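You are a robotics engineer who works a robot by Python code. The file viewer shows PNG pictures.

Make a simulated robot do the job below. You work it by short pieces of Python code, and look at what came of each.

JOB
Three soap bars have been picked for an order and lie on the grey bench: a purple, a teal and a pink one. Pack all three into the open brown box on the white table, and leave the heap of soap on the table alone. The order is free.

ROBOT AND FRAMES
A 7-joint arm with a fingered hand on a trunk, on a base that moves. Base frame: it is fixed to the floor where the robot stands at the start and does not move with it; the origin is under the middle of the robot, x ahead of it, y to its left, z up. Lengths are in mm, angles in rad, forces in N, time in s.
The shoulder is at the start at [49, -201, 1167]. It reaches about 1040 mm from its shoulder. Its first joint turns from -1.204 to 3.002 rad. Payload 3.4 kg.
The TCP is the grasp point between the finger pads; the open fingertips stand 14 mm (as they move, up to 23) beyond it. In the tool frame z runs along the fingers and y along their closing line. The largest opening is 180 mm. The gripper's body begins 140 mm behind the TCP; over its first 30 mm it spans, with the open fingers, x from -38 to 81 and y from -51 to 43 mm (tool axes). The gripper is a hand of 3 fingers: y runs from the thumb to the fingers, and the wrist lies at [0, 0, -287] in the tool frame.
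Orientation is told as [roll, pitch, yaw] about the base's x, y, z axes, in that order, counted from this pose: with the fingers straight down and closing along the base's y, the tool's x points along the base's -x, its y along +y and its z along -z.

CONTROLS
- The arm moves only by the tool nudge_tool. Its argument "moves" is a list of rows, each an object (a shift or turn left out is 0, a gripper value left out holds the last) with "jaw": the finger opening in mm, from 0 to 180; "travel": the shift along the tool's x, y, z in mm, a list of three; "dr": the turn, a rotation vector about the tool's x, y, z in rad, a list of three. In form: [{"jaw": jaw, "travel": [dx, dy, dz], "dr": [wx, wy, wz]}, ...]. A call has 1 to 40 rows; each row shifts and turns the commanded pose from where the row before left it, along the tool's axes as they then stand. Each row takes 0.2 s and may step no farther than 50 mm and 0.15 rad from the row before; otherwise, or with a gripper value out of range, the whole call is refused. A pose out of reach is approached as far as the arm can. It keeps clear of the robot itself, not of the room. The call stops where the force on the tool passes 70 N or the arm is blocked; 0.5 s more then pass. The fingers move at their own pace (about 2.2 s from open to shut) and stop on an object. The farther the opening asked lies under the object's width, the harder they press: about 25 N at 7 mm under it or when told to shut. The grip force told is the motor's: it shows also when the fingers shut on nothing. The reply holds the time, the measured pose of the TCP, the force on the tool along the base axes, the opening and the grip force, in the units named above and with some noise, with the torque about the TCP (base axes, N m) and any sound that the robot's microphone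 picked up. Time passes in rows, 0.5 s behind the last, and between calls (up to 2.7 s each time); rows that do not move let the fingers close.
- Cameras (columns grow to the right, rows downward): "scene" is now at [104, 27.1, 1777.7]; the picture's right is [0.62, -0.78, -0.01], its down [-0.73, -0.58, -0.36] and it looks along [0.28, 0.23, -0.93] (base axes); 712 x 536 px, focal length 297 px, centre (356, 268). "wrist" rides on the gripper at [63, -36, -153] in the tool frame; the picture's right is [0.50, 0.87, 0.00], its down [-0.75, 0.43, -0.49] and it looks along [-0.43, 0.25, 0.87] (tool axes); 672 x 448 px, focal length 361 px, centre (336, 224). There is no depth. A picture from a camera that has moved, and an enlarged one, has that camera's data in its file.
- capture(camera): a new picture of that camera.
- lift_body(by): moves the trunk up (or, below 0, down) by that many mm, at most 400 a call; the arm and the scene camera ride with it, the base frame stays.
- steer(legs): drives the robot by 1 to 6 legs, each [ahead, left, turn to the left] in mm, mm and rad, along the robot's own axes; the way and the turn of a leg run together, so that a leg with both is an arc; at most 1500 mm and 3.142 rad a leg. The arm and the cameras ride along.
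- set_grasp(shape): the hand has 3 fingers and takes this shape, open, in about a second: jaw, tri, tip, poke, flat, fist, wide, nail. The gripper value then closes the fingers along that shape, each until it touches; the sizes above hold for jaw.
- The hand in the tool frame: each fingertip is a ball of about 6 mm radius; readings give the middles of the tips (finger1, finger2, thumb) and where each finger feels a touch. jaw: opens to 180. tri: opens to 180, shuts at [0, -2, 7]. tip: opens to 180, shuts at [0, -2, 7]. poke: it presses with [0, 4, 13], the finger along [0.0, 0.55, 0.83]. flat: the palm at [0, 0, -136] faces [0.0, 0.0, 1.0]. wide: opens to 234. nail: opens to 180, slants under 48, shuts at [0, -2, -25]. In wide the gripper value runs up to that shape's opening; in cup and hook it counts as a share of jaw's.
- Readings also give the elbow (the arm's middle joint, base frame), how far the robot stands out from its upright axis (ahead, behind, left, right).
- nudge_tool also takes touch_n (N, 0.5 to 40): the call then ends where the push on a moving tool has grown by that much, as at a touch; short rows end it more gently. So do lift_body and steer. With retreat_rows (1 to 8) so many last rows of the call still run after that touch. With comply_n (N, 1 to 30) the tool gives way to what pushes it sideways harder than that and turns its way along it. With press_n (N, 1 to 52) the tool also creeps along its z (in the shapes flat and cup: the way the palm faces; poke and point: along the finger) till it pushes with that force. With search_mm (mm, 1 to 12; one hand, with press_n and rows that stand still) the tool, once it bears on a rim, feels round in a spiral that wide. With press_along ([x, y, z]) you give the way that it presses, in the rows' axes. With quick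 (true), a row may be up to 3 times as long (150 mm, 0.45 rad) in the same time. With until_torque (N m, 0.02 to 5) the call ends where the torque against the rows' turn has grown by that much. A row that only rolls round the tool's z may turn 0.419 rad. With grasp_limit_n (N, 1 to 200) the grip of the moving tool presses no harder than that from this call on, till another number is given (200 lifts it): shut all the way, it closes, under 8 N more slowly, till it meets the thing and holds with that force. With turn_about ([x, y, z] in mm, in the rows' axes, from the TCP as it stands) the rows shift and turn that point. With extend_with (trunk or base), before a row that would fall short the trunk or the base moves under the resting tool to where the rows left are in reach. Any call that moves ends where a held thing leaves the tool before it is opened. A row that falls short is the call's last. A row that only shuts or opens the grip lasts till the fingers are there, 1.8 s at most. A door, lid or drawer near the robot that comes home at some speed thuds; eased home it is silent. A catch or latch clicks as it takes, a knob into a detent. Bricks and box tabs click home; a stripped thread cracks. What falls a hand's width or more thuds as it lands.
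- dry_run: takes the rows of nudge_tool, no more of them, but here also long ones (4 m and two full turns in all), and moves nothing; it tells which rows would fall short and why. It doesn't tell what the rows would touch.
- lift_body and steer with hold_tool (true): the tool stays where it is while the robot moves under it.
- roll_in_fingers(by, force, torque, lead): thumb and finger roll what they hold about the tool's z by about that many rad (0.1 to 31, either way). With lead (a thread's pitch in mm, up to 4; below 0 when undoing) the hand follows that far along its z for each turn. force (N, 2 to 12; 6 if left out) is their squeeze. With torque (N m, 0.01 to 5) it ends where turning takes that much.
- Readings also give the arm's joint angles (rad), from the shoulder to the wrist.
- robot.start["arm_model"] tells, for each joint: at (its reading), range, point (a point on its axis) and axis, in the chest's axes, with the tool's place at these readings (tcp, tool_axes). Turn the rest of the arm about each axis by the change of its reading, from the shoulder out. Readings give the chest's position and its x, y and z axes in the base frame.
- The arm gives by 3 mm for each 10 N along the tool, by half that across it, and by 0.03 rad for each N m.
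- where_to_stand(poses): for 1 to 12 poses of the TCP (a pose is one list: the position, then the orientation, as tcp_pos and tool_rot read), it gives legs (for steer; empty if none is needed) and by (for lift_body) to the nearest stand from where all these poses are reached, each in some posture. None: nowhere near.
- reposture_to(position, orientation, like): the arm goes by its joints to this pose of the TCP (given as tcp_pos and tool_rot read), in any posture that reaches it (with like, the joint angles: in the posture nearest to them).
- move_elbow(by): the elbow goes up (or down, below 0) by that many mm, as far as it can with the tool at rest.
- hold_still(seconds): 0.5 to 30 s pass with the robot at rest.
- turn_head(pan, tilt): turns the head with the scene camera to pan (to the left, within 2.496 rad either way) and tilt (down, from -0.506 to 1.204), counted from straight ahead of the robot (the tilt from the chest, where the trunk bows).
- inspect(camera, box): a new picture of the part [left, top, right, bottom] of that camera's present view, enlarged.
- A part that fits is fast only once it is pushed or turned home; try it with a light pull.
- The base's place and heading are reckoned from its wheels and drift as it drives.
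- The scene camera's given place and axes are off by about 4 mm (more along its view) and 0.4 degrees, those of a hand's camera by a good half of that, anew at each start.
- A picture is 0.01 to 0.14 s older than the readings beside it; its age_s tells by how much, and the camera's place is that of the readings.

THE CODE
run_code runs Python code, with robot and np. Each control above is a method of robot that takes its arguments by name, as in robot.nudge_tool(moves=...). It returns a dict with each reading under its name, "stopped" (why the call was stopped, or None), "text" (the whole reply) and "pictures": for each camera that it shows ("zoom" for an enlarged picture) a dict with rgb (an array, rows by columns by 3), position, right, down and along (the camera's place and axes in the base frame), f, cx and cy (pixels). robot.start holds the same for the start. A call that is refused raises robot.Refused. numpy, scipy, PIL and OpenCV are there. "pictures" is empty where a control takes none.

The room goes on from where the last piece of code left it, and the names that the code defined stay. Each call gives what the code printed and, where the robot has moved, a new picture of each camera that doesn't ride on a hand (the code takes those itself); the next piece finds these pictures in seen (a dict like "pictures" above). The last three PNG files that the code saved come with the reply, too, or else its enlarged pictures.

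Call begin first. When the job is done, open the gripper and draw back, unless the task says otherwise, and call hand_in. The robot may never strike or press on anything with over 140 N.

Request:
begin()

```text
The code runs in /workdir/runs/start0.
t: 0.0
tcp_pos: [335.9, -185.9, 949.5]
tool_rot: [0.0, 0.0, 0.0]
contact_force: [0.0, -0.2, 0.2]
moment: [0.0, -0.01, 0.0]
opening: 179.8
gripper_force: 0.0
shape: jaw
fingertips: [[83.0, 47.7, 6.6], [-82.9, 48.8, 6.7], [0.4, -95.7, 7.3]]
joint angles: [1.237, 0.942, -0.838, 2.321, -1.503, 2.018, 2.871]
elbow: [279.3, -499.9, 1085.3]
trunk travel left (down, up): [-275.0, 267.0]
robot x, y, heading: [3.1, -5.4, 0.0]
stands out: [449.0, 268.0, 249.0, 584.0]
chest position: [31.7, -5.5, 1168.3]
chest axes: [[0.9951, 0.0004, -0.0986], [0.0, 1.0, 0.0045], [0.0986, -0.0045, 0.9951]]
head pan, tilt: [0.674, 1.201]
at 0 s; pictures: scene
```

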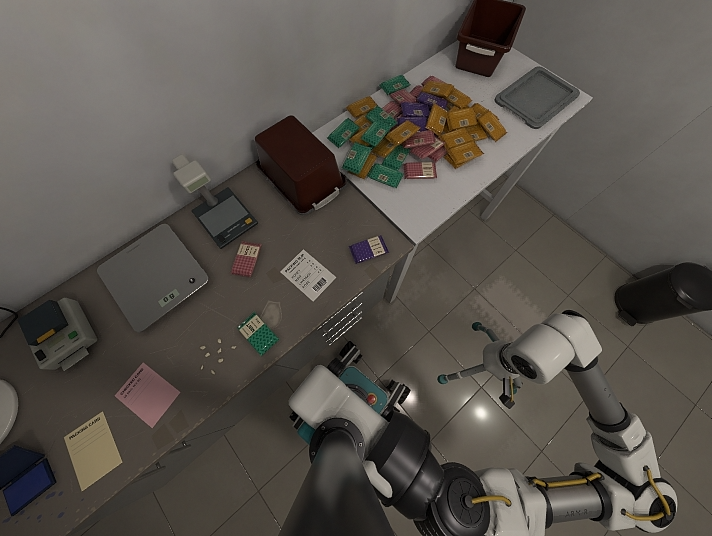

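```python
print({k:v for k,v in robot.start.items() if k not in('pictures',)})
from PIL import Image
p=robot.start['pictures']['scene']
print({k:v for k,v in p.items() if k!='rgb'})
a=robot.inspect(camera='scene',box=[200,200,420,380])
b=robot.inspect(camera='scene',box=[400,0,620,165])
c=robot.capture(camera='wrist')
Image.fromarray(a['pictures']['zoom']['rgb']).save('a.png')
Image.fromarray(b['pictures']['zoom']['rgb']).save('b.png')
Image.fromarray(c['pictures']['wrist']['rgb']).save('c.png')
print({k:v for k,v in a['pictures']['zoom'].items() if k!='rgb'})
```

```text
{'stopped': None, 'text': 't: 0.0\ntcp_pos: [335.9, -185.9, 949.5]\ntool_rot: [0.0, 0.0, 0.0]\ncontact_force: [0.0, -0.2, 0.2]\nmoment: [0.0, -0.01, 0.0]\nopening: 179.8\ngripper_force: 0.0\nshape: jaw\nfingertips: [[83.0, 47.7, 6.6], [-82.9, 48.8, 6.7], [0.4, -95.7, 7.3]]\njoint angles: [1.237, 0.942, -0.838, 2.321, -1.503, 2.018, 2.871]\nelbow: [279.3, -499.9, 1085.3]\ntrunk travel left (down, up): [-275.0, 267.0]\nrobot x, y, heading: [3.1, -5.4, 0.0]\nstands out: [449.0, 268.0, 249.0, 584.0]\nchest position: [31.7, -5.5, 1168.3]\nchest axes: [[0.9951, 0.0004, -0.0986], [0.0, 1.0, 0.0045], [0.0986, -0.0045, 0.9951]]\nhead pan, tilt: [0.674, 1.201]', 't': 0.0, 'tcp_pos': [335.9, -185.9, 949.5], 'tool_rot': [0.0, 0.0, 0.0], 'contact_force': [0.0, -0.2, 0.2], 'moment': [0.0, -0.01, 0.0], 'opening': 179.8, 'gripper_force': 0.0, 'shape': 'jaw', 'fingertips': [[83.0, 47.7, 6.6], [-82.9, 48.8, 6.7], [0.4, -95.7, 7.3]], 'joint angles': [1.237, 0.942, -0.838, 2.321, -1.503, 2.018, 2.871], 'elbow': [279.3, -499.9, 1085.3], 'trunk travel left (down, up)': [-275.0, 267.0], 'robot x, y, heading': [3.1, -5.4, 0.0], 'stands out': [449.0, 268.0, 249.0, 584.0], 'chest position': [31.7, -5.5, 1168.3], 'chest axes': [[0.9951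, 0.0004, -0.0986], [0.0, 1.0, 0.0045], [0.0986, -0.0045, 0.9951]], 'head pan, tilt': [0.674, 1.201], 'arm_model': {'at': [1.23657, 0.9423, -0.83793, 2.32042, -1.50343, 2.01708, 2.87124], 'range': [[-1.15192, 2.96706], [-0.40143, 2.56563], [-2.56563, 2.56563], [0.03491, 2.51327], [-2.86234, 2.86234], [-2.00713, 2.00713], [-3.00197, 3.00197]], 'point': [[16.6, -120.8, 0.9], [16.6, -195.7, 1.2], [80.7, -289.2, -20.4], [255.6, -493.3, -57.0], [308.3, -403.5, -1.2], [292.2, -174.9, 100.0], [297.8, -175.4, 45.3]], 'axis': [[-0.0004, -1.0, 0.0045], [-0.3254, -0.0041, -0.9456], [0.5556, -0.81, -0.1877], [-0.27, -0.3893, 0.8807], [0.197, 0.873, 0.4463], [-0.9585, 0.2671, -0.0995], [0.1009, -0.0085, -0.9949]], 'slides': [False, False, False, False, False, False, False], 'tcp': [321.2, -177.4, -185.7], 'tool_axes': [[-0.9949, 0.0001, -0.1009], [0.001, 1.0, -0.0085], [0.1009, -0.0085, -0.9949]]}}
{'position': array([ 104. ,   27.1, 1777.7]), 'right': array([ 0.6236, -0.7817, -0.0053]), 'down': array([-0.7296, -0.5796, -0.3629]), 'along': array([ 0.2806,  0.2302, -0.9318]), 'f': 296.8, 'cx': 356.0, 'cy': 268.0, 'age_s': 0.024}
{'position': array([ 104. ,   27.1, 1777.7]), 'right': array([ 0.6236, -0.7817, -0.0053]), 'down': array([-0.7296, -0.5796, -0.3629]), 'along': array([ 0.2806,  0.2302, -0.9318]), 'f': 883.9, 'cx': 493.0, 'cy': 202.5, 'age_s': 0.024}
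at 0 s; pictures: a.png, b.png, c.png
```

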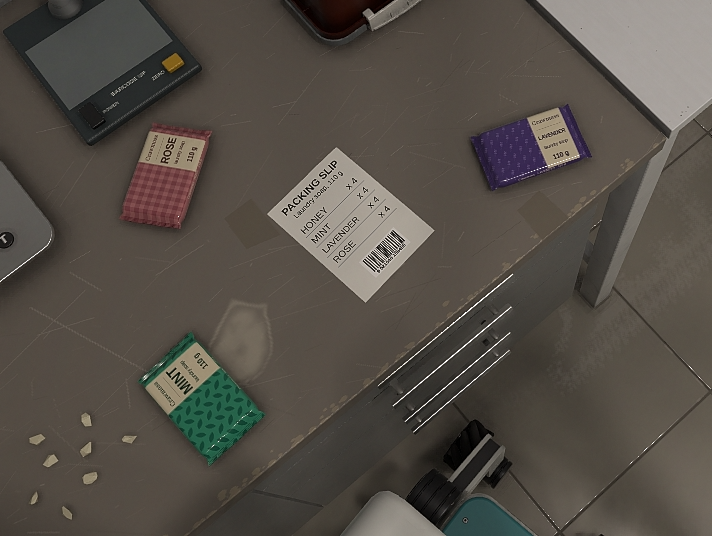

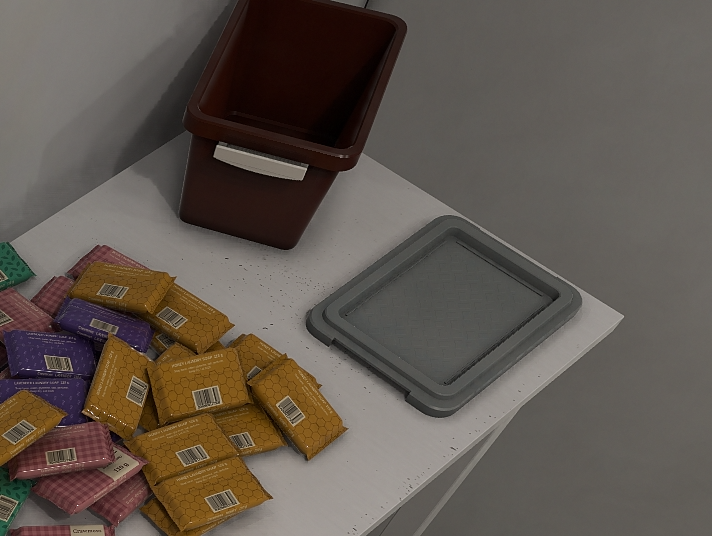

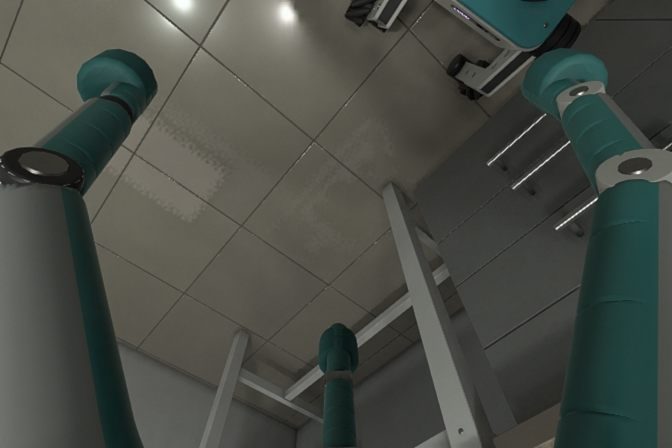

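```python
import cv2
from scipy.spatial.transform import Rotation as Rot
np.set_printoptions(precision=1,suppress=True)
def ray(p,u,v):
    d=np.array(p['along'])+np.array(p['right'])*(u-p['cx'])/p['f']+np.array(p['down'])*(v-p['cy'])/p['f']
    return np.array(p['position'],float),d/np.linalg.norm(d)
def onz(p,u,v,z):
    o,d=ray(p,u,v); return o+d*(z-o[2])/d[2]
def proj(p,X):
    r=np.array(X,float)-p['position']; z=r@p['along']
    return np.array([p['cx']+p['f']*(r@p['right'])/z,p['cy']+p['f']*(r@p['down'])/z])
def tri(obs):
    A=np.zeros((3,3));b=np.zeros(3)
    for p,u,v in obs:
        o,d=ray(p,u,v);M=np.eye(3)-np.outer(d,d);A+=M;b+=M@o
    X=np.linalg.solve(A,b)
    return X,[float(np.round(np.linalg.norm(proj(p,X)-[u,v]),1)) for p,u,v in obs]
def save(p,n): Image.fromarray(p['rgb']).save(n)
S0=p; ZA=a['pictures']['zoom']; ZB=b['pictures']['zoom']
print('leg foot',onz(ZA,597,307,0), onz(ZA,581,295,0))
for z in (700,750,800,850,900):
    print(z,'corner',onz(ZA,670,136,z),'purple',onz(ZA,532,147,z),'pink',onz(ZA,166,177,z),'teal',onz(ZA,201,398,z),'box',onz(ZB,240,235,z),'farcorner',onz(ZB,624,316,z))
r=robot.turn_head(pan=0.0,tilt=0.8)
print(r['text']); print(r['pictures'].keys())
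```

```text
leg foot [592.  154.1   0. ] [591.9 195.1   0. ]
700 corner [651.9 166.7 700. ] purple [523.5 302.2 700. ] pink [187.2 655.5 700. ] teal [ 11.4 411.4 700. ] box [1668.5  493.1  700. ] farcorner [1876.2  -62.9  700. ]
750 corner [626.5 160.2 750. ] purple [504.  289.4 750. ] pink [183.3 626.4 750. ] teal [ 15.7 393.5 750. ] box [1595.9  471.4  750. ] farcorner [1794.   -58.8  750. ]
800 corner [601.  153.7 800. ] purple [484.6 276.7 800. ] pink [179.4 597.2 800. ] teal [ 20.  375.7 800. ] box [1523.3  449.8  800. ] farcorner [1711.7  -54.6  800. ]
850 corner [575.6 147.2 850. ] purple [465.1 263.9 850. ] pink [175.6 568.1 850. ] teal [ 24.3 357.9 850. ] box [1450.7  428.2  850. ] farcorner [1629.5  -50.4  850. ]
900 corner [550.2 140.8 900. ] purple [445.6 251.1 900. ] pink [171.7 538.9 900. ] teal [ 28.6 340.1 900. ] box [1378.2  406.6  900. ] farcorner [1547.3  -46.2  900. ]
t: 1.4
tcp_pos: [335.7, -185.6, 949.3]
tool_rot: [0.001, 0.001, 0.0]
contact_force: [0.0, -0.3, 0.2]
moment: [-0.01, 0.0, 0.01]
opening: 179.8
gripper_force: 0.0
shape: jaw
fingertips: [[83.0, 47.7, 6.6], [-82.9, 48.8, 6.7], [0.4, -95.7, 7.3]]
joint angles: [1.236, 0.942, -0.838, 2.32, -1.503, 2.016, 2.871]
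elbow: [279.3, -499.9, 1085.3]
trunk travel left (down, up): [-275.0, 267.0]
robot x, y, heading: [3.1, -5.4, 0.0]
stands out: [449.0, 268.0, 249.0, 584.0]
chest position: [31.7, -5.5, 1168.3]
chest axes: [[0.9951, 0.0004, -0.0986], [0.0, 1.0, 0.0045], [0.0986, -0.0045, 0.9951]]
head pan, tilt: [0.0, 0.799]
dict_keys([])
at 1 s; pictures: scene
```

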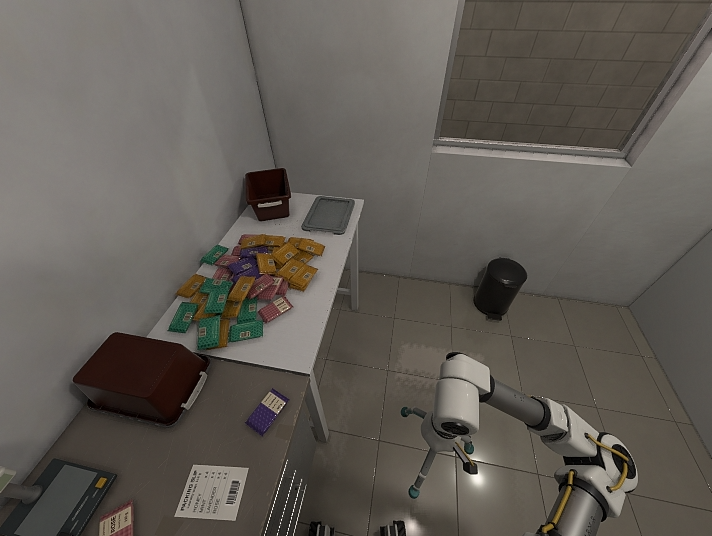

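```python
S1=seen['scene']
views={}
for nm,(pan,tilt) in dict(r=(-1.2,0.9),bk=(-2.4,0.9),l=(1.6,1.1)).items():
    robot.turn_head(pan=pan,tilt=tilt)
    views[nm]=robot.capture(camera='scene')['pictures']['scene']; save(views[nm],nm+'.png')
robot.turn_head(pan=0.0,tilt=1.2)
```

```text
at 11 s; pictures: scene, r.png, bk.png, l.png
```

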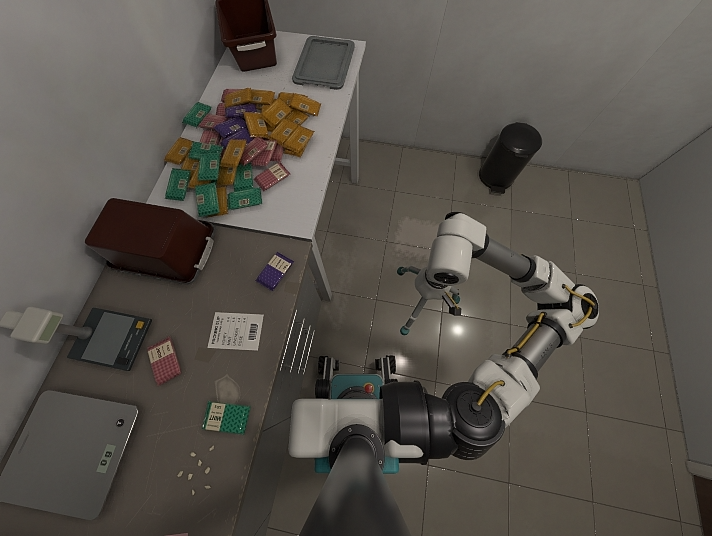

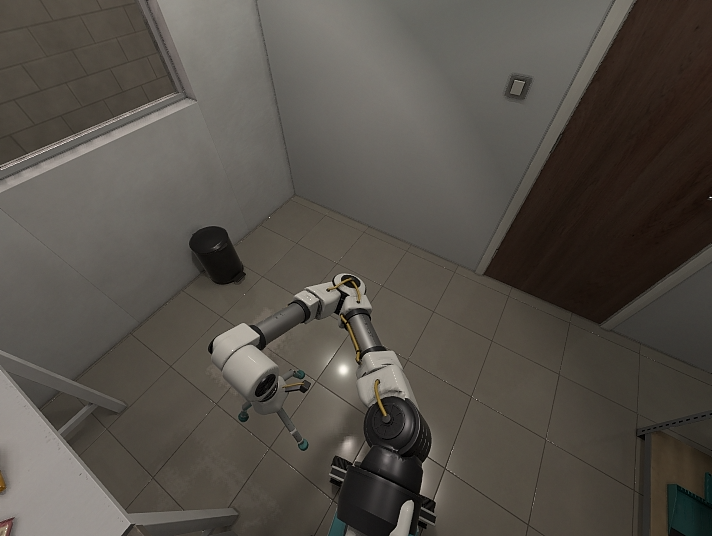

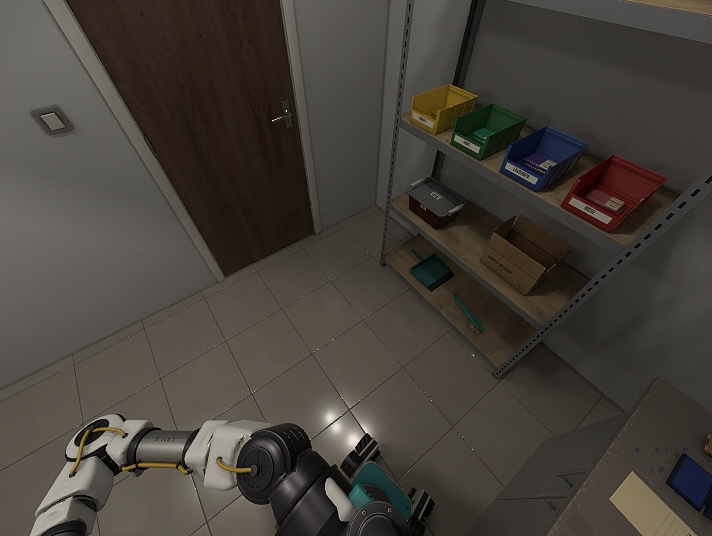

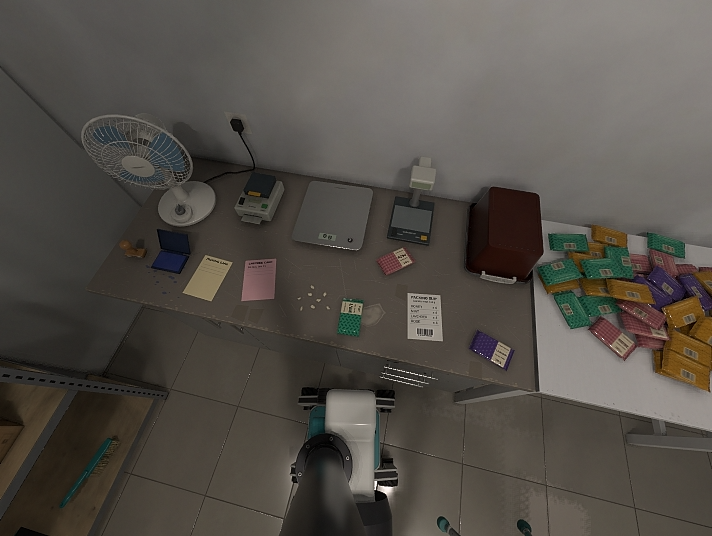

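```python
S2=seen['scene']
robot.turn_head(pan=0.674,tilt=1.2)
A0=robot.inspect(camera='scene',box=[200,200,420,380])['pictures']['zoom']
r=robot.lift_body(by=200); print(r['text'])
A1=robot.inspect(camera='scene',box=[200,200,420,380])['pictures']['zoom']
save(A0,'a0.png');save(A1,'a1.png')
print(A0['position'],A1['position'])
def match(p,q,ratio=0.75,mask=None):
    s=cv2.SIFT_create(contrastThreshold=0.02)
    g=lambda x:cv2.cvtColor(x['rgb'],cv2.COLOR_RGB2GRAY)
    k1,d1=s.detectAndCompute(g(p),mask);k2,d2=s.detectAndCompute(g(q),None)
    out=[]
    for m,n in cv2.BFMatcher().knnMatch(d1,d2,k=2):
        if m.distance<ratio*n.distance:
            a=k1[m.queryIdx].pt;b=k2[m.trainIdx].pt
            X,e=tri([(p,a[0]+.5,a[1]+.5),(q,b[0]+.5,b[1]+.5)])
            out.append([*a,*X,max(e)])
    return np.array(out)
M=match(A0,A1); M=M[M[:,5]<3]; print(len(M)); print(M[::max(1,len(M)//40)])
```

```text
t: 15.3
tcp_pos: [335.7, -186.8, 1147.3]
tool_rot: [0.001, 0.001, 0.0]
contact_force: [0.5, 0.4, 0.5]
moment: [0.01, 0.0, 0.01]
opening: 179.8
gripper_force: 0.0
shape: jaw
fingertips: [[83.0, 47.7, 6.6], [-82.9, 48.8, 6.7], [0.4, -95.7, 7.3]]
joint angles: [1.154, 0.929, -0.862, 2.241, -1.545, 2.011, 2.8]
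elbow: [254.7, -495.6, 1288.2]
trunk travel left (down, up): [-475.0, 67.0]
robot x, y, heading: [3.1, -5.4, 0.0]
stands out: [449.0, 268.0, 249.0, 581.0]
chest position: [4.1, -7.5, 1368.8]
chest axes: [[1.0, 0.0, -0.0048], [0.0, 1.0, 0.0046], [0.0048, -0.0046, 1.0]]
head pan, tilt: [0.672, 1.201]
[ 104.    27.  1777.7] [  20.9   26.  1977.6]
196
[[  9.4 236.4  23.1 607.  915.6   0.4]
 [ 50.1 227.5  55.5 572.8 927.5   0.9]
 [ 86.9 448.3 -75.2 392.2 895.8   0.1]
 [127.2 207.7 120.6 538.  909.8   0. ]
 [140.2 168.8 160.1 560.2 909.8   0.2]
 [142.8 173.3 158.1 553.  911.8   0.2]
 [147.2 202.6 137.8 525.9 909.6   0.2]
 [150.  217.  126.2 474.2 976.2   0.2]
 [154.   60.7 261.  642.8 913.7   0.3]
 [156.2 204.  142.6 516.6 910.8   0.1]
 [162.5 390.6  10.6 369.5 910.3   0.1]
 [163.   61.8 266.1 633.4 914.2   0.2]
 [164.1 180.9 166.3 529.8 909.8   0.2]
 [167.  227.5 132.2 500.4 888.9   0.4]
 [170.1 177.8 188.2 638.1 718.4   0.5]
 [171.2 135.6 208.5 564.2 907.3   0.2]
 [172.3 170.7 179.9 530.6 911.5   0.2]
 [174.7 207.2 152.2 498.7 910.8   0.2]
 [176.4  45.1 292.9 646.3 901.2   0.2]
 [179.1 138.2 211.3 552.8 911.2   0.2]
 [182.1 411.3   8.8 339.6 911.7   0.1]
 [183.3 346.8  53.2 386.3 906.2   0.1]
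 [188.  180.9 182.2 510.1 909.4   0.2]
 [190.3 430.6   1.  320.2 912.5   0.1]
 [191.  154.1 206.1 528.9 911.6   0.3]
 [191.9 362.3  48.2 366.3 912.1   0.1]
 [195.  384.4  34.7 348.  912.6   0.1]
 [196.6 378.   40.1 351.  913.3   0.1]
 [197.9 353.4  57.8 368.8 909.9   0.1]
 [204.3 354.7  60.9 364.7 906.2   0.3]
 [209.1 414.   12.3 348.6 811.8   2.6]
 [217.  422.   22.8 305.3 914.3   0.1]
 [222.  381.9  52.7 329.9 910.6   0. ]
 [224.5 420.5  28.3 300.9 913.8   0.1]
 [231.6 397.9  26.9 426.9 569.2   2.6]
 [236.3 404.5  46.  303.3 911.6   0. ]
 [243.3 402.9  51.5 298.7 913.4   0.2]
 [248.3 403.   54.3 294.9 912.7   0.1]
 [313.3 172.8 274.4 416.9 897.6   0.2]
 [327.5 237.  229.1 353.9 901.4   0.3]
 [335.9 153.  307.1 413.5 897.7   0.2]
 [373.1 261.1 240.4 301.4 893.8   0.5]
 [476.9 144.3 414.6 302.1 889.8   1. ]
 [491.1 446.8 215.7 129.1 275.1   0.1]
 [510.1 462.7 230.8  97.5  65.2   0.2]
 [540.3 159.6 429.1 227.2 925.2   0.2]
 [566.3 133.3 474.6 226.1 916.4   0.3]
 [614.3 291.8 619.1 138.6  66.    0.5]
 [668.8 141.4 560.6 140.6 864.8   0.1]]
at 15 s; pictures: scene, a0.png, a1.png
```

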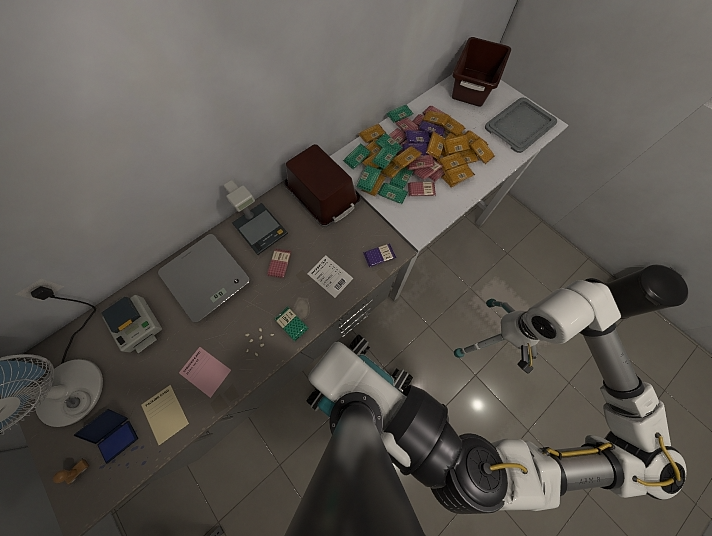

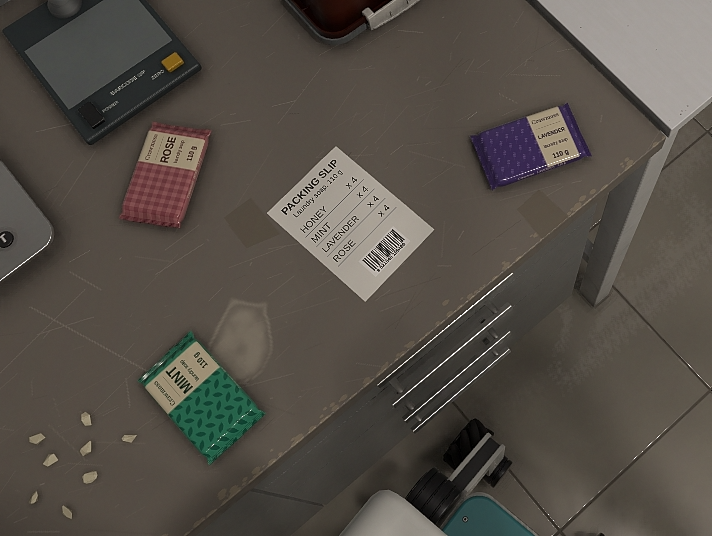

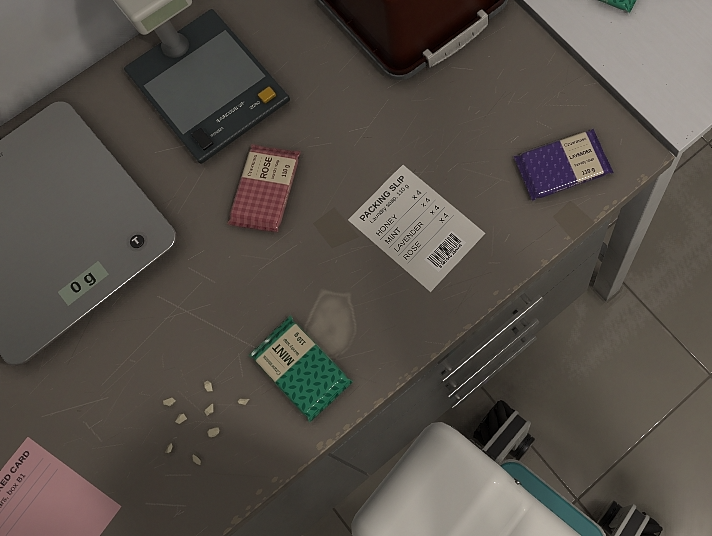

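```python
S3=seen['scene']
B1=robot.inspect(camera='scene',box=[410,20,590,155])['pictures']['zoom']; save(B1,'b1.png')
M=match(ZB,B1); M=M[M[:,5]<3]; print(len(M)); print(M[::max(1,len(M)//25)])
for nm,pts in dict(purple=[(472,137),(567,103),(591,156),(491,191)],pink=[(151,123),(212,130),(181,229),(121,219)],teal=[(190,333),(264,412),(212,464),(139,379)]).items():
    P=np.array([onz(A0,u,v,905) for u,v in pts]); print(nm,P.mean(0),[round(np.linalg.norm(P[i]-P[i-1])) for i in range(4)],P[:,:2].tolist())
print('edge',onz(A0,670,137,893),onz(A0,190,536,893))
```

```text
139
[[  29.5  328.4 1027.5  504.7  937.4    0.3]
 [  37.6  322.8 1045.2  504.5  933.7    0.3]
 [  43.1  322.9 1048.   498.7  934.7    0.1]
 [  50.1  302.4 1102.4  521.7  916.9    0.3]
 [  52.9  376.8  975.   436.6  942.4    0.1]
 [  55.8  305.1 1101.4  512.5  918.4    0.5]
 [  58.3  413.8  912.   390.2  963.     0.4]
 [  60.4  304.  1107.1  509.2  917.9    0.6]
 [  62.6  287.6 1131.8  523.1  918.3    0.4]
 [  83.9  377.7 1000.4  409.1  938.5    0.1]
 [ 101.1  331.3 1058.3  426.5  953.5    0.8]
 [ 105.8  339.1 1057.2  417.9  948.3    0.7]
 [ 111.9  302.  1123.3  450.6  939.2    0.2]
 [ 141.6  378.  1039.5  355.3  940.4    0.2]
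 [ 156.1  312.6 1149.8  402.1  932.2    0.1]
 [ 163.4  357.3 1105.   359.2  922.1    0.9]
 [ 176.   213.  1349.1  488.7  909.3    0.3]
 [ 184.1  410.9 1035.4  292.1  932.9    0.4]
 [ 204.5  144.4 1345.9  477.9  999.9    0.5]
 [ 217.1  143.4 1318.   453.5 1023.9    0.1]
 [ 232.9  333.9 1190.5  315.1  921.     0.4]
 [ 245.   388.6 1107.5  254.4  933.7    0.2]
 [ 284.1  358.7 1176.6  241.6  934.3    0.6]
 [ 318.6  385.9 1187.5  192.9  915.1    0.1]
 [ 330.7  141.9 1377.7  342.3 1038.9    0.5]
 [ 366.4  136.5 4134.1  909.8 -498.3    1.2]
 [ 379.4  101.6 2435.7  544.1  524.3    0.7]
 [ 549.7  304.7 1491.6   33.3  910.3    0.6]]
purple [442.6 250.7 905. ] [67, 113, 69, 115] [[411.83972359484034, 307.44970768631407], [509.45552604219176, 251.1920690537368], [474.0903283342452, 192.37280507456433], [375.07764205604855, 251.60819131022987]]
pink [173.6 537.  905. ] [114, 69, 117, 66] [[205.73896464495, 594.9493597879665], [241.42228671888023, 536.1715968171235], [139.4158024598696, 479.6178347643184], [107.88343866930757, 537.3433406891035]]
teal [ 29.8 339.1 905. ] [64, 113, 66, 114] [[67.27507787746788, 392.47551773924556], [57.1940174938806, 280.02481549555864], [-8.8278314508607, 284.94870515567584], [3.5617167623585004, 398.76574673860836]]
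edge [551.9 139.9 893. ] [-69.4 258.3 893. ]
at 15 s; pictures: b1.png
```

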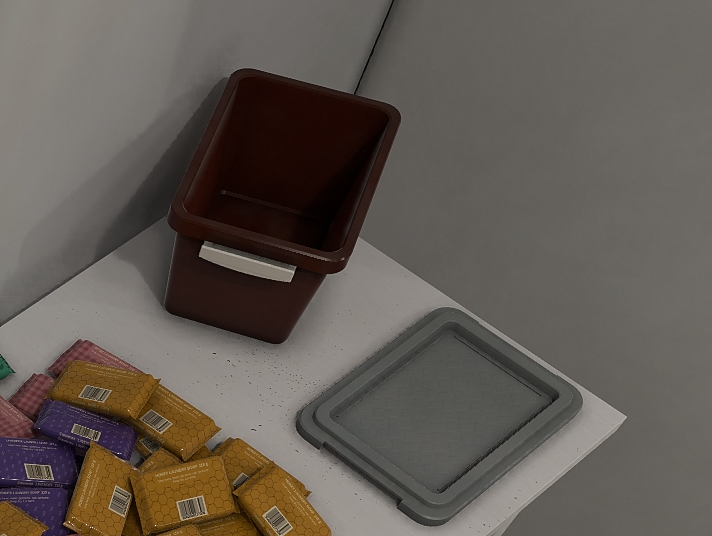

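```python
for j in (140,120,100,80,60):
    r=robot.nudge_tool(moves=[{'jaw':j}]); print(j,r['opening'],r['fingertips'],r['t'])
    if j==100: 
        save(robot.capture(camera='wrist')['pictures']['wrist'],'w.png')
print(r['pictures'].keys())
robot.turn_head(pan=-0.5,tilt=1.1)
r=robot.nudge_tool(moves=[{'jaw':110}])
z=robot.capture(camera='scene')['pictures']['scene']; c=proj(z,np.array(r['tcp_pos'])+[0,0,90]); print(c)
save(robot.inspect(camera='scene',box=[int(c[0]-80),int(c[1]-60),int(c[0]+80),int(c[1]+60)])['pictures']['zoom'],'h.png')
```

```text
140 139.1 [[65.5, 37.9, 6.3], [-66.0, 37.9, 7.0], [0.0, -75.1, 8.2]] 17.8
120 121.1 [[58.1, 33.1, 7.9], [-57.3, 33.1, 7.0], [0.4, -67.7, 7.4]] 18.8
100 98.6 [[48.3, 27.8, 6.7], [-48.8, 28.2, 7.2], [0.3, -55.8, 7.0]] 20.0
80 79.9 [[39.1, 22.8, 7.0], [-39.6, 23.2, 6.6], [0.2, -46.8, 7.0]] 21.0
60 60.6 [[31.4, 18.1, 6.9], [-31.2, 17.5, 7.5], [-0.1, -36.4, 6.7]] 22.2
dict_keys([])
[350.4 280.2]
at 25 s; pictures: scene, w.png, h.png
```

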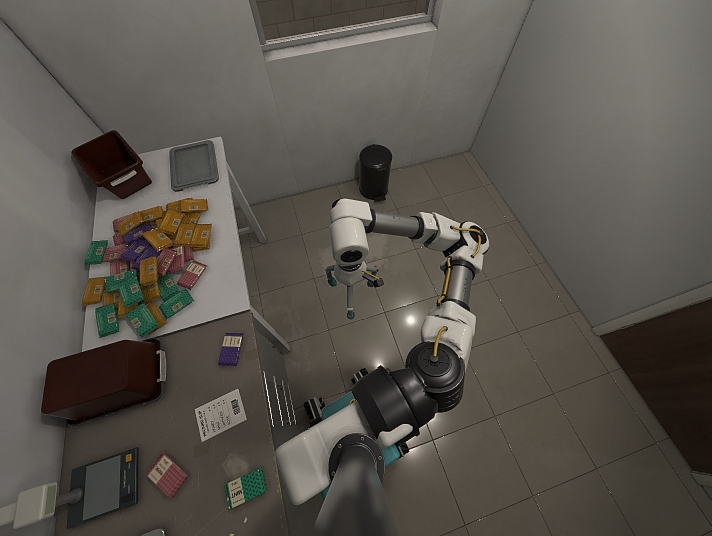

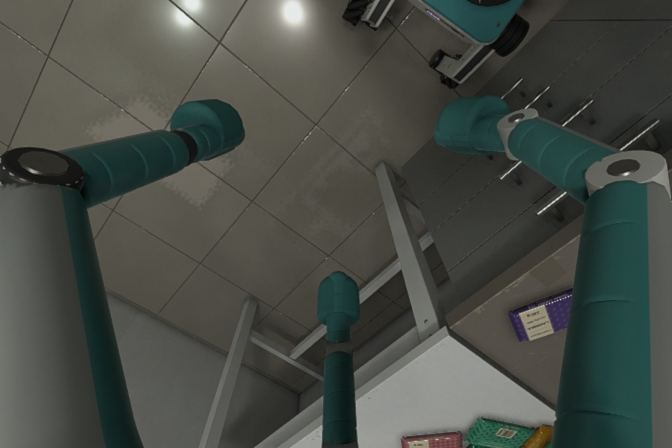

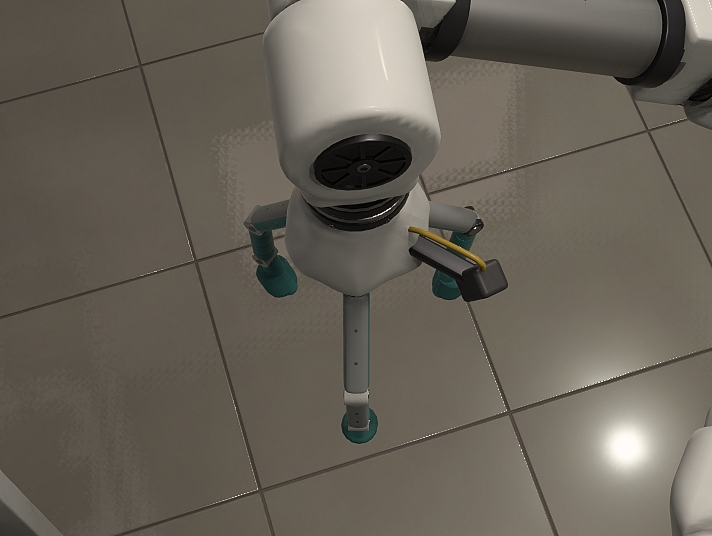

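```python
R0=np.diag([-1.,1,-1])
def Rof(rot): return Rot.from_euler('xyz',rot).as_matrix()@R0
def rotof(R): return Rot.from_matrix(R@R0.T).as_euler('xyz')
def state():
    global ST
    ST=robot.hold_still(seconds=0.5); return ST
def mark(p,pts,n,col=(255,255,0),rad=None):
    im=p['rgb'].copy()
    for X in pts:
        u=proj(p,X); z=(np.array(X)-p['position'])@p['along']
        cv2.circle(im,(int(round(u[0])),int(round(u[1]))),max(2,int((rad or 0)*p['f']/z)),col,1)
    Image.fromarray(im).save(n)
s=state(); R=Rof(s['tool_rot']); T=np.array(s['tcp_pos'])
tips=[T+R@np.array(f) for f in s['fingertips']]
W=robot.capture(camera='wrist')['pictures']['wrist']
mark(W,tips,'w.png',rad=6)
H=robot.inspect(camera='scene',box=[305,240,405,330])['pictures']['zoom']
mark(H,tips,'h.png',rad=6)
print(s['fingertips'])
# knuckles: intersect wrist rays with the fingers' radial planes
def inplane(p,u,v,ang):
    o,d=ray(p,u,v); o=R.T@(o-T); d=R.T@d
    n=np.array([-np.sin(ang),np.cos(ang),0]); X=o-d*(o@n)/(d@n); return np.hypot(X[0],X[1]),X[2]
print('f1 knuckle',inplane(W,625,168,np.radians(30)),'thumb knuckle',inplane(W,42,163,np.radians(-90)))
```

```text
[[52.9, 30.1, 7.6], [-51.9, 29.7, 6.7], [-0.1, -59.8, 6.7]]
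f1 knuckle (np.float64(82.75179036656323), np.float64(-68.79844877823152)) thumb knuckle (np.float64(83.61706897541254), np.float64(-65.9381693905681))
at 26 s; pictures: scene, w.png, h.png
```

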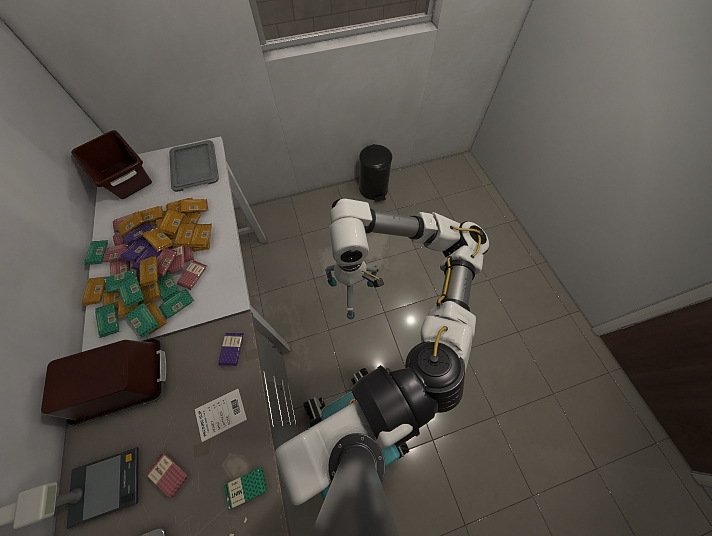

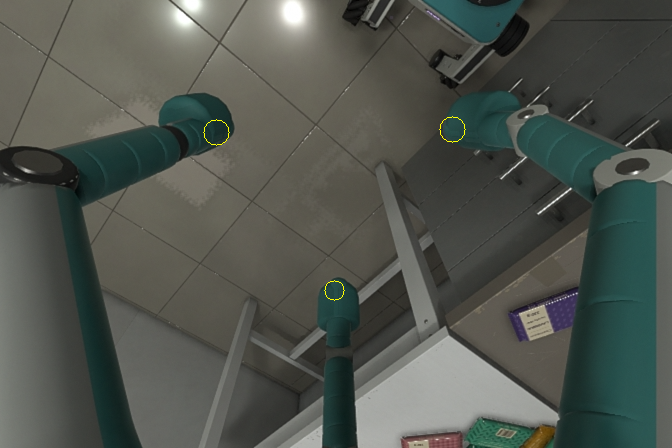

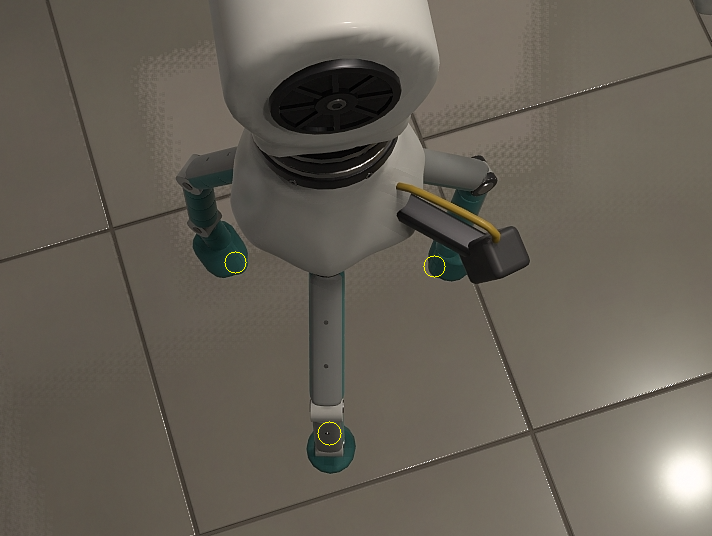

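```python
TH=np.radians(-10.8); U=np.array([np.cos(TH),np.sin(TH),0]); N=np.array([-np.sin(TH),np.cos(TH),0]); C=np.array([552,140,0.])
def b2w(u,n,z=0): return C+U*u+N*n+np.array([0,0,z])
def w2b(X): X=np.array(list(X)+[0]*(3-len(X)),float); d=X-C; return np.array([d@U,d@N,X[2]])
print('bin',w2b(onz(S2,497,190,0)),w2b(onz(S2,480,178,0)),'wall',w2b(onz(S2,420,149,0)),w2b(onz(S2,638,178,0)))
print('wheels',onz(S2,320,356,60),onz(S2,394,356,60))
print('box rim',[w2b(onz(B1,u,v,1035)) for u,v in [(168,222),(345,272),(402,108),(235,66)]])
print('tablecorner',w2b(onz(B1,627,417,895)))
r=robot.steer(legs=[[0,-400,0]]); print(r['text'])
robot.turn_head(pan=0.0,tilt=1.1)
```

```text
bin [1040.8 -964.1    0. ] [1123.  -841.1    0. ] wall [1308.  -384.3    0. ] [ 1334.  -1960.4     0. ]
wheels [251.4 200.4  60. ] [ 251.8 -211.4   60. ]
box rim [array([ 676.6,  493.8, 1035. ]), array([ 766.5,  308.8, 1035. ]), array([1035.1,  443.1, 1035. ]), array([ 942.8,  627.5, 1035. ])]
tablecorner [1019.     3.5  895. ]
t: 28.9
tcp_pos: [333.8, -580.8, 1150.3]
tool_rot: [0.004, 0.001, -0.002]
contact_force: [-0.5, 0.4, 1.5]
moment: [0.06, -0.01, 0.01]
opening: 108.0
gripper_force: 0.0
shape: jaw
fingertips: [[52.9, 30.1, 7.6], [-51.9, 29.7, 6.7], [-0.1, -59.8, 6.7]]
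joint angles: [1.159, 0.925, -0.86, 2.241, -1.539, 2.014, 2.806]
elbow: [256.5, -891.9, 1286.3]
trunk travel left (down, up): [-475.0, 68.0]
robot x, y, heading: [-3.9, -397.2, -0.001]
stands out: [448.0, 266.0, 256.0, 581.0]
chest position: [2.5, -401.4, 1368.2]
chest axes: [[1.0, -0.0006, -0.0047], [0.0006, 1.0, 0.0051], [0.0047, -0.0051, 1.0]]
head pan, tilt: [-0.501, 1.101]
at 30 s; pictures: scene
```

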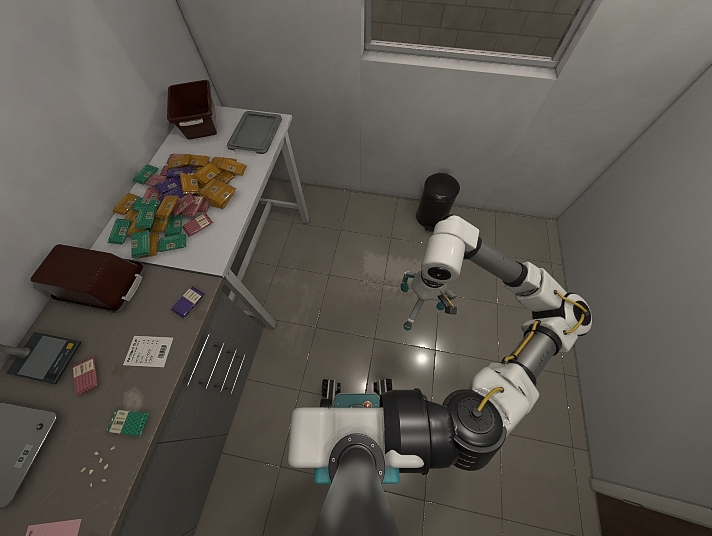

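```python
def brief(r,extra=()):
    for k in ('t','stopped','tcp_pos','tool_rot','contact_force','opening','gripper_force','robot x, y, heading','elbow')+tuple(extra): print(k,r.get(k),end=' | ')
    print()
    known=('t:','tcp_pos','tool_rot','contact_force','moment','opening','gripper_force','shape','fingertips','joint angles','elbow','trunk travel','robot x','stands out','chest','head pan')
    for l in r['text'].split('\n'):
        if not l.startswith(known): print('   >>',l)
HD=TH+np.pi/2
def goto(u,n,hd=None,**kw):
    hd=HD if hd is None else hd
    x,y,h=state()['robot x, y, heading']
    d=b2w(u,n)[:2]-[x,y]
    a=d@[np.cos(h),np.sin(h)]; l=d@[-np.sin(h),np.cos(h)]
    legs=[]
    k=int(np.ceil(max(np.hypot(a,l),1)/1400))
    legs+=[[float(a/k),float(l/k),0]]*k
    if abs(hd-h)>0.015: legs.append([0,0,float(hd-h)])
    r=robot.steer(legs=legs,**kw); brief(r); print('base in bench frame',w2b(r['robot x, y, heading'][:2])); return r
r=robot.steer(legs=[[0,0,float(HD)]]); brief(r)
r=goto(520,-560)
robot.turn_head(pan=-0.3,tilt=0.95)
```

```text
t 33.9 | stopped None | tcp_pos [239.5, -96.3, 1150.0] | tool_rot [0.0, 0.003, 1.395] | contact_force [-0.1, -0.1, 0.0] | opening 108.0 | gripper_force 0.1 | robot x, y, heading [-0.6, -395.2, 1.393] | elbow [528.7, -227.4, 1286.0] | 
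t 40.6 | stopped None | tcp_pos [1193.4, -195.0, 1149.1] | tool_rot [0.001, 0.001, 1.41] | contact_force [0.0, 1.2, -0.4] | opening 108.0 | gripper_force 0.1 | robot x, y, heading [952.0, -500.0, 1.409] | elbow [1483.1, -320.9, 1287.7] | 
base in bench frame [ 512.8 -553.7    0. ]
at 42 s; pictures: scene
```

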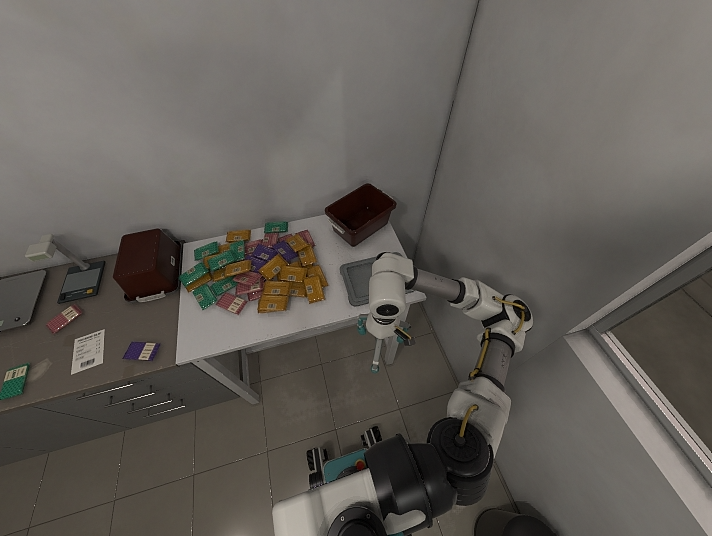

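```python
S4=seen['scene']
B2=robot.inspect(camera='scene',box=[305,170,425,260])['pictures']['zoom']; save(B2,'b2.png')
print('wall foot',w2b(onz(S4,436,335,0)),w2b(onz(S4,500,470,0)))
print('table corners',w2b(onz(S4,176,363,895)),w2b(onz(S4,426,298,895)))
print('legs',w2b(onz(S4,255,403,0)),w2b(onz(S4,390,367,0)))
s=state(); print(s['text']); print('elbow',w2b(s['elbow']))
M=match(B1,B2); print(M[M[:,5]<8])
```

```text
wall foot [1303.7  146.4    0. ] [1315.3 -677.9    0. ]
table corners [-10.6  12.8 895. ] [990.5  18.9 895. ]
legs [31.5 36.5  0. ] [915.3  21.2   0. ]
t: 42.3
tcp_pos: [1189.7, -196.8, 1150.3]
tool_rot: [0.0, 0.001, 1.41]
contact_force: [0.1, 0.0, -0.1]
mean force: [0.4, -0.03, -0.75]
moment: [-0.01, 0.02, 0.0]
opening: 108.0
gripper_force: 0.2
shape: jaw
fingertips: [[52.9, 30.1, 7.6], [-51.9, 29.7, 6.7], [-0.1, -59.8, 6.7]]
joint angles: [1.161, 0.923, -0.862, 2.241, -1.541, 2.014, 2.806]
elbow: [1479.4, -320.3, 1287.1]
trunk travel left (down, up): [-475.0, 68.0]
robot x, y, heading: [951.8, -493.9, 1.411]
stands out: [448.0, 288.0, 269.0, 580.0]
chest position: [960.1, -492.4, 1369.3]
chest axes: [[0.1599, 0.9871, -0.0047], [-0.9871, 0.1599, 0.0047], [0.0053, 0.0039, 1.0]]
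head pan, tilt: [-0.298, 0.951]
elbow [ 997.2 -278.4 1287.1]
[[ 113.8  316.1 1285.8  519.9  915.8    1.2]
 [ 147.1  385.6 1204.6  426.3  929.2    6.5]
 [ 209.1  252.2 1284.5  434.2 1048.2    7.4]]
at 42 s; pictures: scene, b2.png
```

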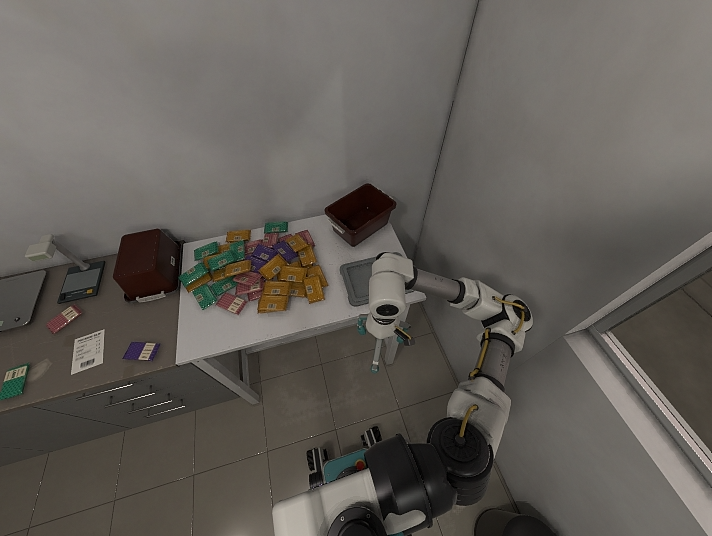

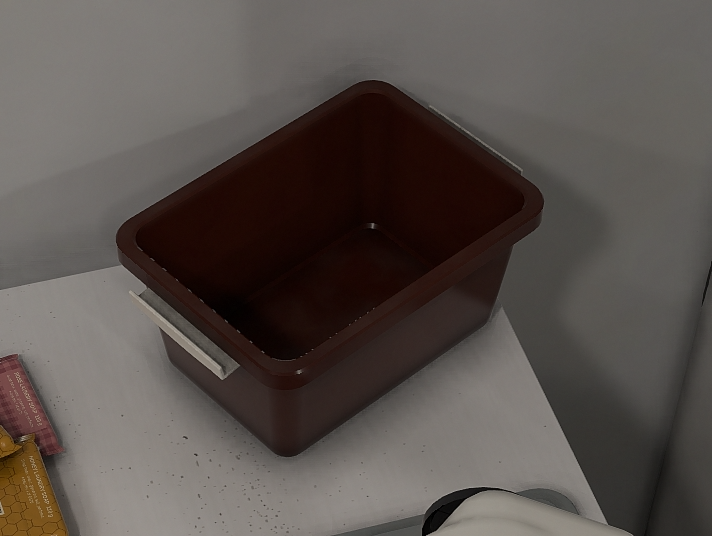

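```python
inner=[(127,238),(372,85),(534,200),(287,369)]
for z in (1020,1035,1050):
    P=np.array([w2b(onz(B2,u,v,z)) for u,v in inner]); print(z,P.mean(0),[round(np.linalg.norm(P[i]-P[i-1])) for i in range(4)], np.degrees(np.arctan2(*(P[1]-P[0]+P[2]-P[3])[1::-1])))
Q=np.array([w2b(onz(B2,u,v,895)) for u,v in [(160,355),(288,466),(497,320)]]); print(Q,(Q[0]+Q[2])/2,np.linalg.norm(Q[1]-Q[0]),np.linalg.norm(Q[1]-Q[2]))
print('floor corner',w2b(onz(B2,371,224,899)))
for yaw in (0.26,0.26+np.pi/2,0.26+np.pi,0.26-np.pi/2):
    poses=[list(map(float,b2w(840,470,z)))+[0,0,float(yaw)] for z in (930,1120)]
    try: print(yaw,robot.where_to_stand(poses=poses)['text'])
    except Exception as e: print(e)
```

```text
1020 [ 841.1  498.1 1020. ] [188, 269, 190, 267] 27.26593695331682
1035 [ 836.5  482.7 1035. ] [185, 265, 187, 263] 27.26593695331678
1050 [ 831.9  467.3 1050. ] [182, 261, 184, 259] 27.26593695331679
[[694.1 507.  895. ]
 [766.3 362.  895. ]
 [980.3 468.4 895. ]] [837.2 487.7 895. ] 161.9752675309934 239.0037655757382
floor corner [909.3 606.  899. ]
0.26 legs: [[450.0, 0.0, 0.0]]
by: 0.0
1.8307963267948966 legs: [[450.0, 0.0, 0.0]]
by: 0.0
3.401592653589793 legs: [[450.0, 0.0, 0.0]]
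by: 0.0
-1.3107963267948965 legs: [[450.0, 0.0, 0.0]]
by: 0.0
at 42 s; pictures: scene
```

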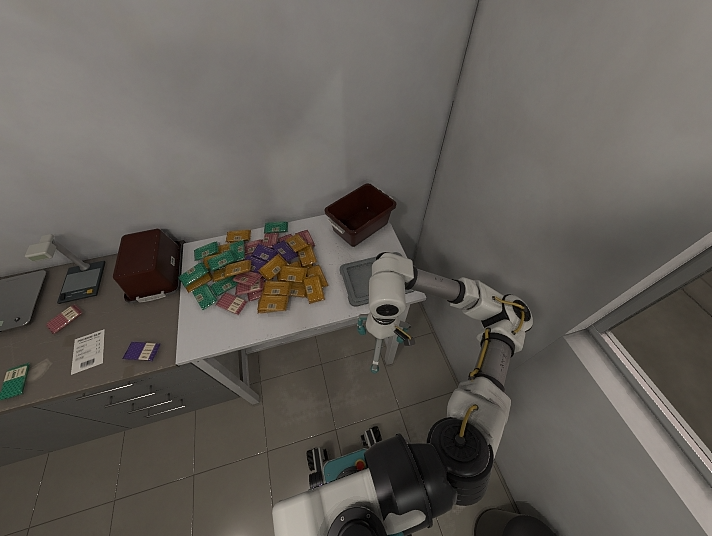

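```python
AM=robot.start['arm_model']
q0=np.array(AM['at']); PT=np.array(AM['point']); AX=np.array(AM['axis']); RG=np.array(AM['range'])
def fk(q,ch):
    Rm=np.eye(3); t=np.zeros(3); pts=[]
    for i in range(7):
        pts.append(Rm@PT[i]+t)
        Ri=Rot.from_rotvec(AX[i]/np.linalg.norm(AX[i])*(q[i]-q0[i])).as_matrix()
        t=Rm@(PT[i]-Ri@PT[i])+t; Rm=Rm@Ri
    Rc,pc=ch
    return Rc@(Rm@np.array(AM['tcp'])+t)+pc, Rc@Rm@np.array(AM['tool_axes']).T, [Rc@x+pc for x in pts]
def chest(s): return np.array(s['chest axes']).T,np.array(s['chest position'])
X,Rr,pts=fk(s['joint angles'],chest(s)); print(X,s['tcp_pos'],np.round(rotof(Rr),3).tolist(),pts[3])
from scipy.optimize import least_squares
def ik(P,Rt,ch,qi):
    def f(q):
        X,Rr,_=fk(q,ch); return np.r_[X-P,300*Rot.from_matrix(Rr@Rt.T).as_rotvec(),2*(q-qi)]
    r=least_squares(f,np.clip(qi,RG[:,0]+.01,RG[:,1]-.01),bounds=(RG[:,0],RG[:,1])); return r.x,np.linalg.norm(r.fun[:6])
def chat(u,n,hd,z=1369): return Rot.from_euler('z',hd).as_matrix(), b2w(u,n,z)
BY=TH+np.radians(27)
for dh,u,n in ((0.7,650,-350),(0.9,650,-350)):
  for yaw in (BY,BY+np.pi):
    for z in (1120,925):
        qi=np.array([1.2,0.9,-0.8,1.0,-1.0,1.5,0.0])
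        q,e=ik(b2w(837,487,z),Rof([0,0,yaw]),chat(u,n,HD+dh,1330),qi)
        print(dh,round(yaw,2),z,np.round(q,2).tolist(),round(e,1),w2b(fk(q,chat(u,n,HD+dh,1330))[2][3]))
```

```text
[1184.8 -195.6 1153.4] [1189.7, -196.8, 1150.3] [-0.002, -0.003, 1.411] [1482.6 -318.3 1287.9]
0.7 0.28 1120 [2.04, 1.3, -2.01, 1.09, -1.57, 1.56, -3.0] 72.8 [ 987.8  116.2 1379.5]
0.7 0.28 925 [1.47, 1.28, -1.79, 1.04, -1.57, 1.22, -3.0] 68.2 [ 973.6  127.3 1312.5]
0.7 3.42 1120 [1.55, 1.15, -1.2, 0.65, -1.86, 1.78, -0.31] 0.0 [ 929.5  148.2 1341.9]
0.7 3.42 925 [1.17, 1.11, -1.21, 0.59, -1.66, 1.43, -0.32] 0.0 [ 923.3  144.8 1265.9]
0.9 0.28 1120 [0.35, 1.7, -0.33, 1.18, -1.57, 1.57, -3.0] 70.6 [ 984.8  122.8 1379.8]
0.9 0.28 925 [0.85, 1.56, -1.18, 1.13, -1.57, 1.21, -3.0] 65.2 [ 970.6  136.1 1318.9]
0.9 3.42 1120 [1.28, 1.47, -0.94, 0.81, -1.84, 1.81, -0.27] 0.0 [ 941.5  153.7 1332.9]
0.9 3.42 925 [0.86, 1.43, -1.12, 0.76, -1.45, 1.34, -0.28] 0.0 [ 937.2  153.5 1290.5]
at 42 s; pictures: none, as the robot has not moved
```

```python
def rows_to(P,Rt,s,step=40,astep=0.12,jaw=None):
    T=np.array(s['tcp_pos'],float); R=Rof(s['tool_rot']); P=np.array(P,float)
    rv=Rot.from_matrix(R.T@Rt).as_rotvec()
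    n=max(1,int(np.ceil(max(np.linalg.norm(P-T)/step,np.linalg.norm(rv)/astep))))
    rows=[]; dR=Rot.from_rotvec(rv/n).as_matrix()
    for i in range(n):
        row={'travel':[float(x) for x in R.T@((P-T)/n)],'dr':[float(x) for x in rv/n]}
        if jaw is not None: row['jaw']=jaw
        rows.append(row); R=R@dR
    return rows
def move(P,yaw,step=40,astep=0.12,jaw=None,dry=True,quiet=False,**kw):
    s=state(); Rt=Rof([0,0,yaw]) if np.isscalar(yaw) else yaw
    rows=rows_to(P,Rt,s,step,astep,jaw)
    assert len(rows)<=40,len(rows)
    if dry:
        d=robot.dry_run(moves=rows); print('dry:',d['text'][:300])
    r=robot.nudge_tool(moves=rows,**kw)
    if not quiet: brief(r,('joint angles',))
    return r
def wrist(n='w.png'):
    p=robot.capture(camera='wrist')['pictures']['wrist']; save(p,n); return p
def look(X,half=60,n='z.png',cam='scene'):
    p=robot.capture(camera=cam)['pictures'][cam]; c=proj(p,X); h,w=p['rgb'].shape[:2]
    hw=half; hh=half*h/w
    cx=np.clip(c[0],hw,w-hw); cy=np.clip(c[1],hh,h-hh)
    z=robot.inspect(camera=cam,box=[int(cx-hw),int(cy-hh),int(cx+hw),int(cy+hh)])['pictures']['zoom']; save(z,n); return z
r=goto(-300,-480)
robot.turn_head(pan=0.0,tilt=1.1)
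Z1=look(b2w(-128,88,905),40,'z1.png')
Z2=look(b2w(-446,319,905),40,'z2.png')
Z3=look(b2w(-550,98,905),40,'z3.png')
```

```text
t 48.4 | stopped None | tcp_pos [422.8, 11.3, 1150.1] | tool_rot [0.004, 0.001, 1.389] | contact_force [-0.1, -0.2, 0.7] | opening 108.0 | gripper_force 0.0 | robot x, y, heading [173.5, -284.8, 1.392] | elbow [705.7, -120.8, 1286.7] | 
base in bench frame [-292.2 -488.2    0. ]
at 50 s; pictures: scene, z1.png, z2.png, z3.png
```

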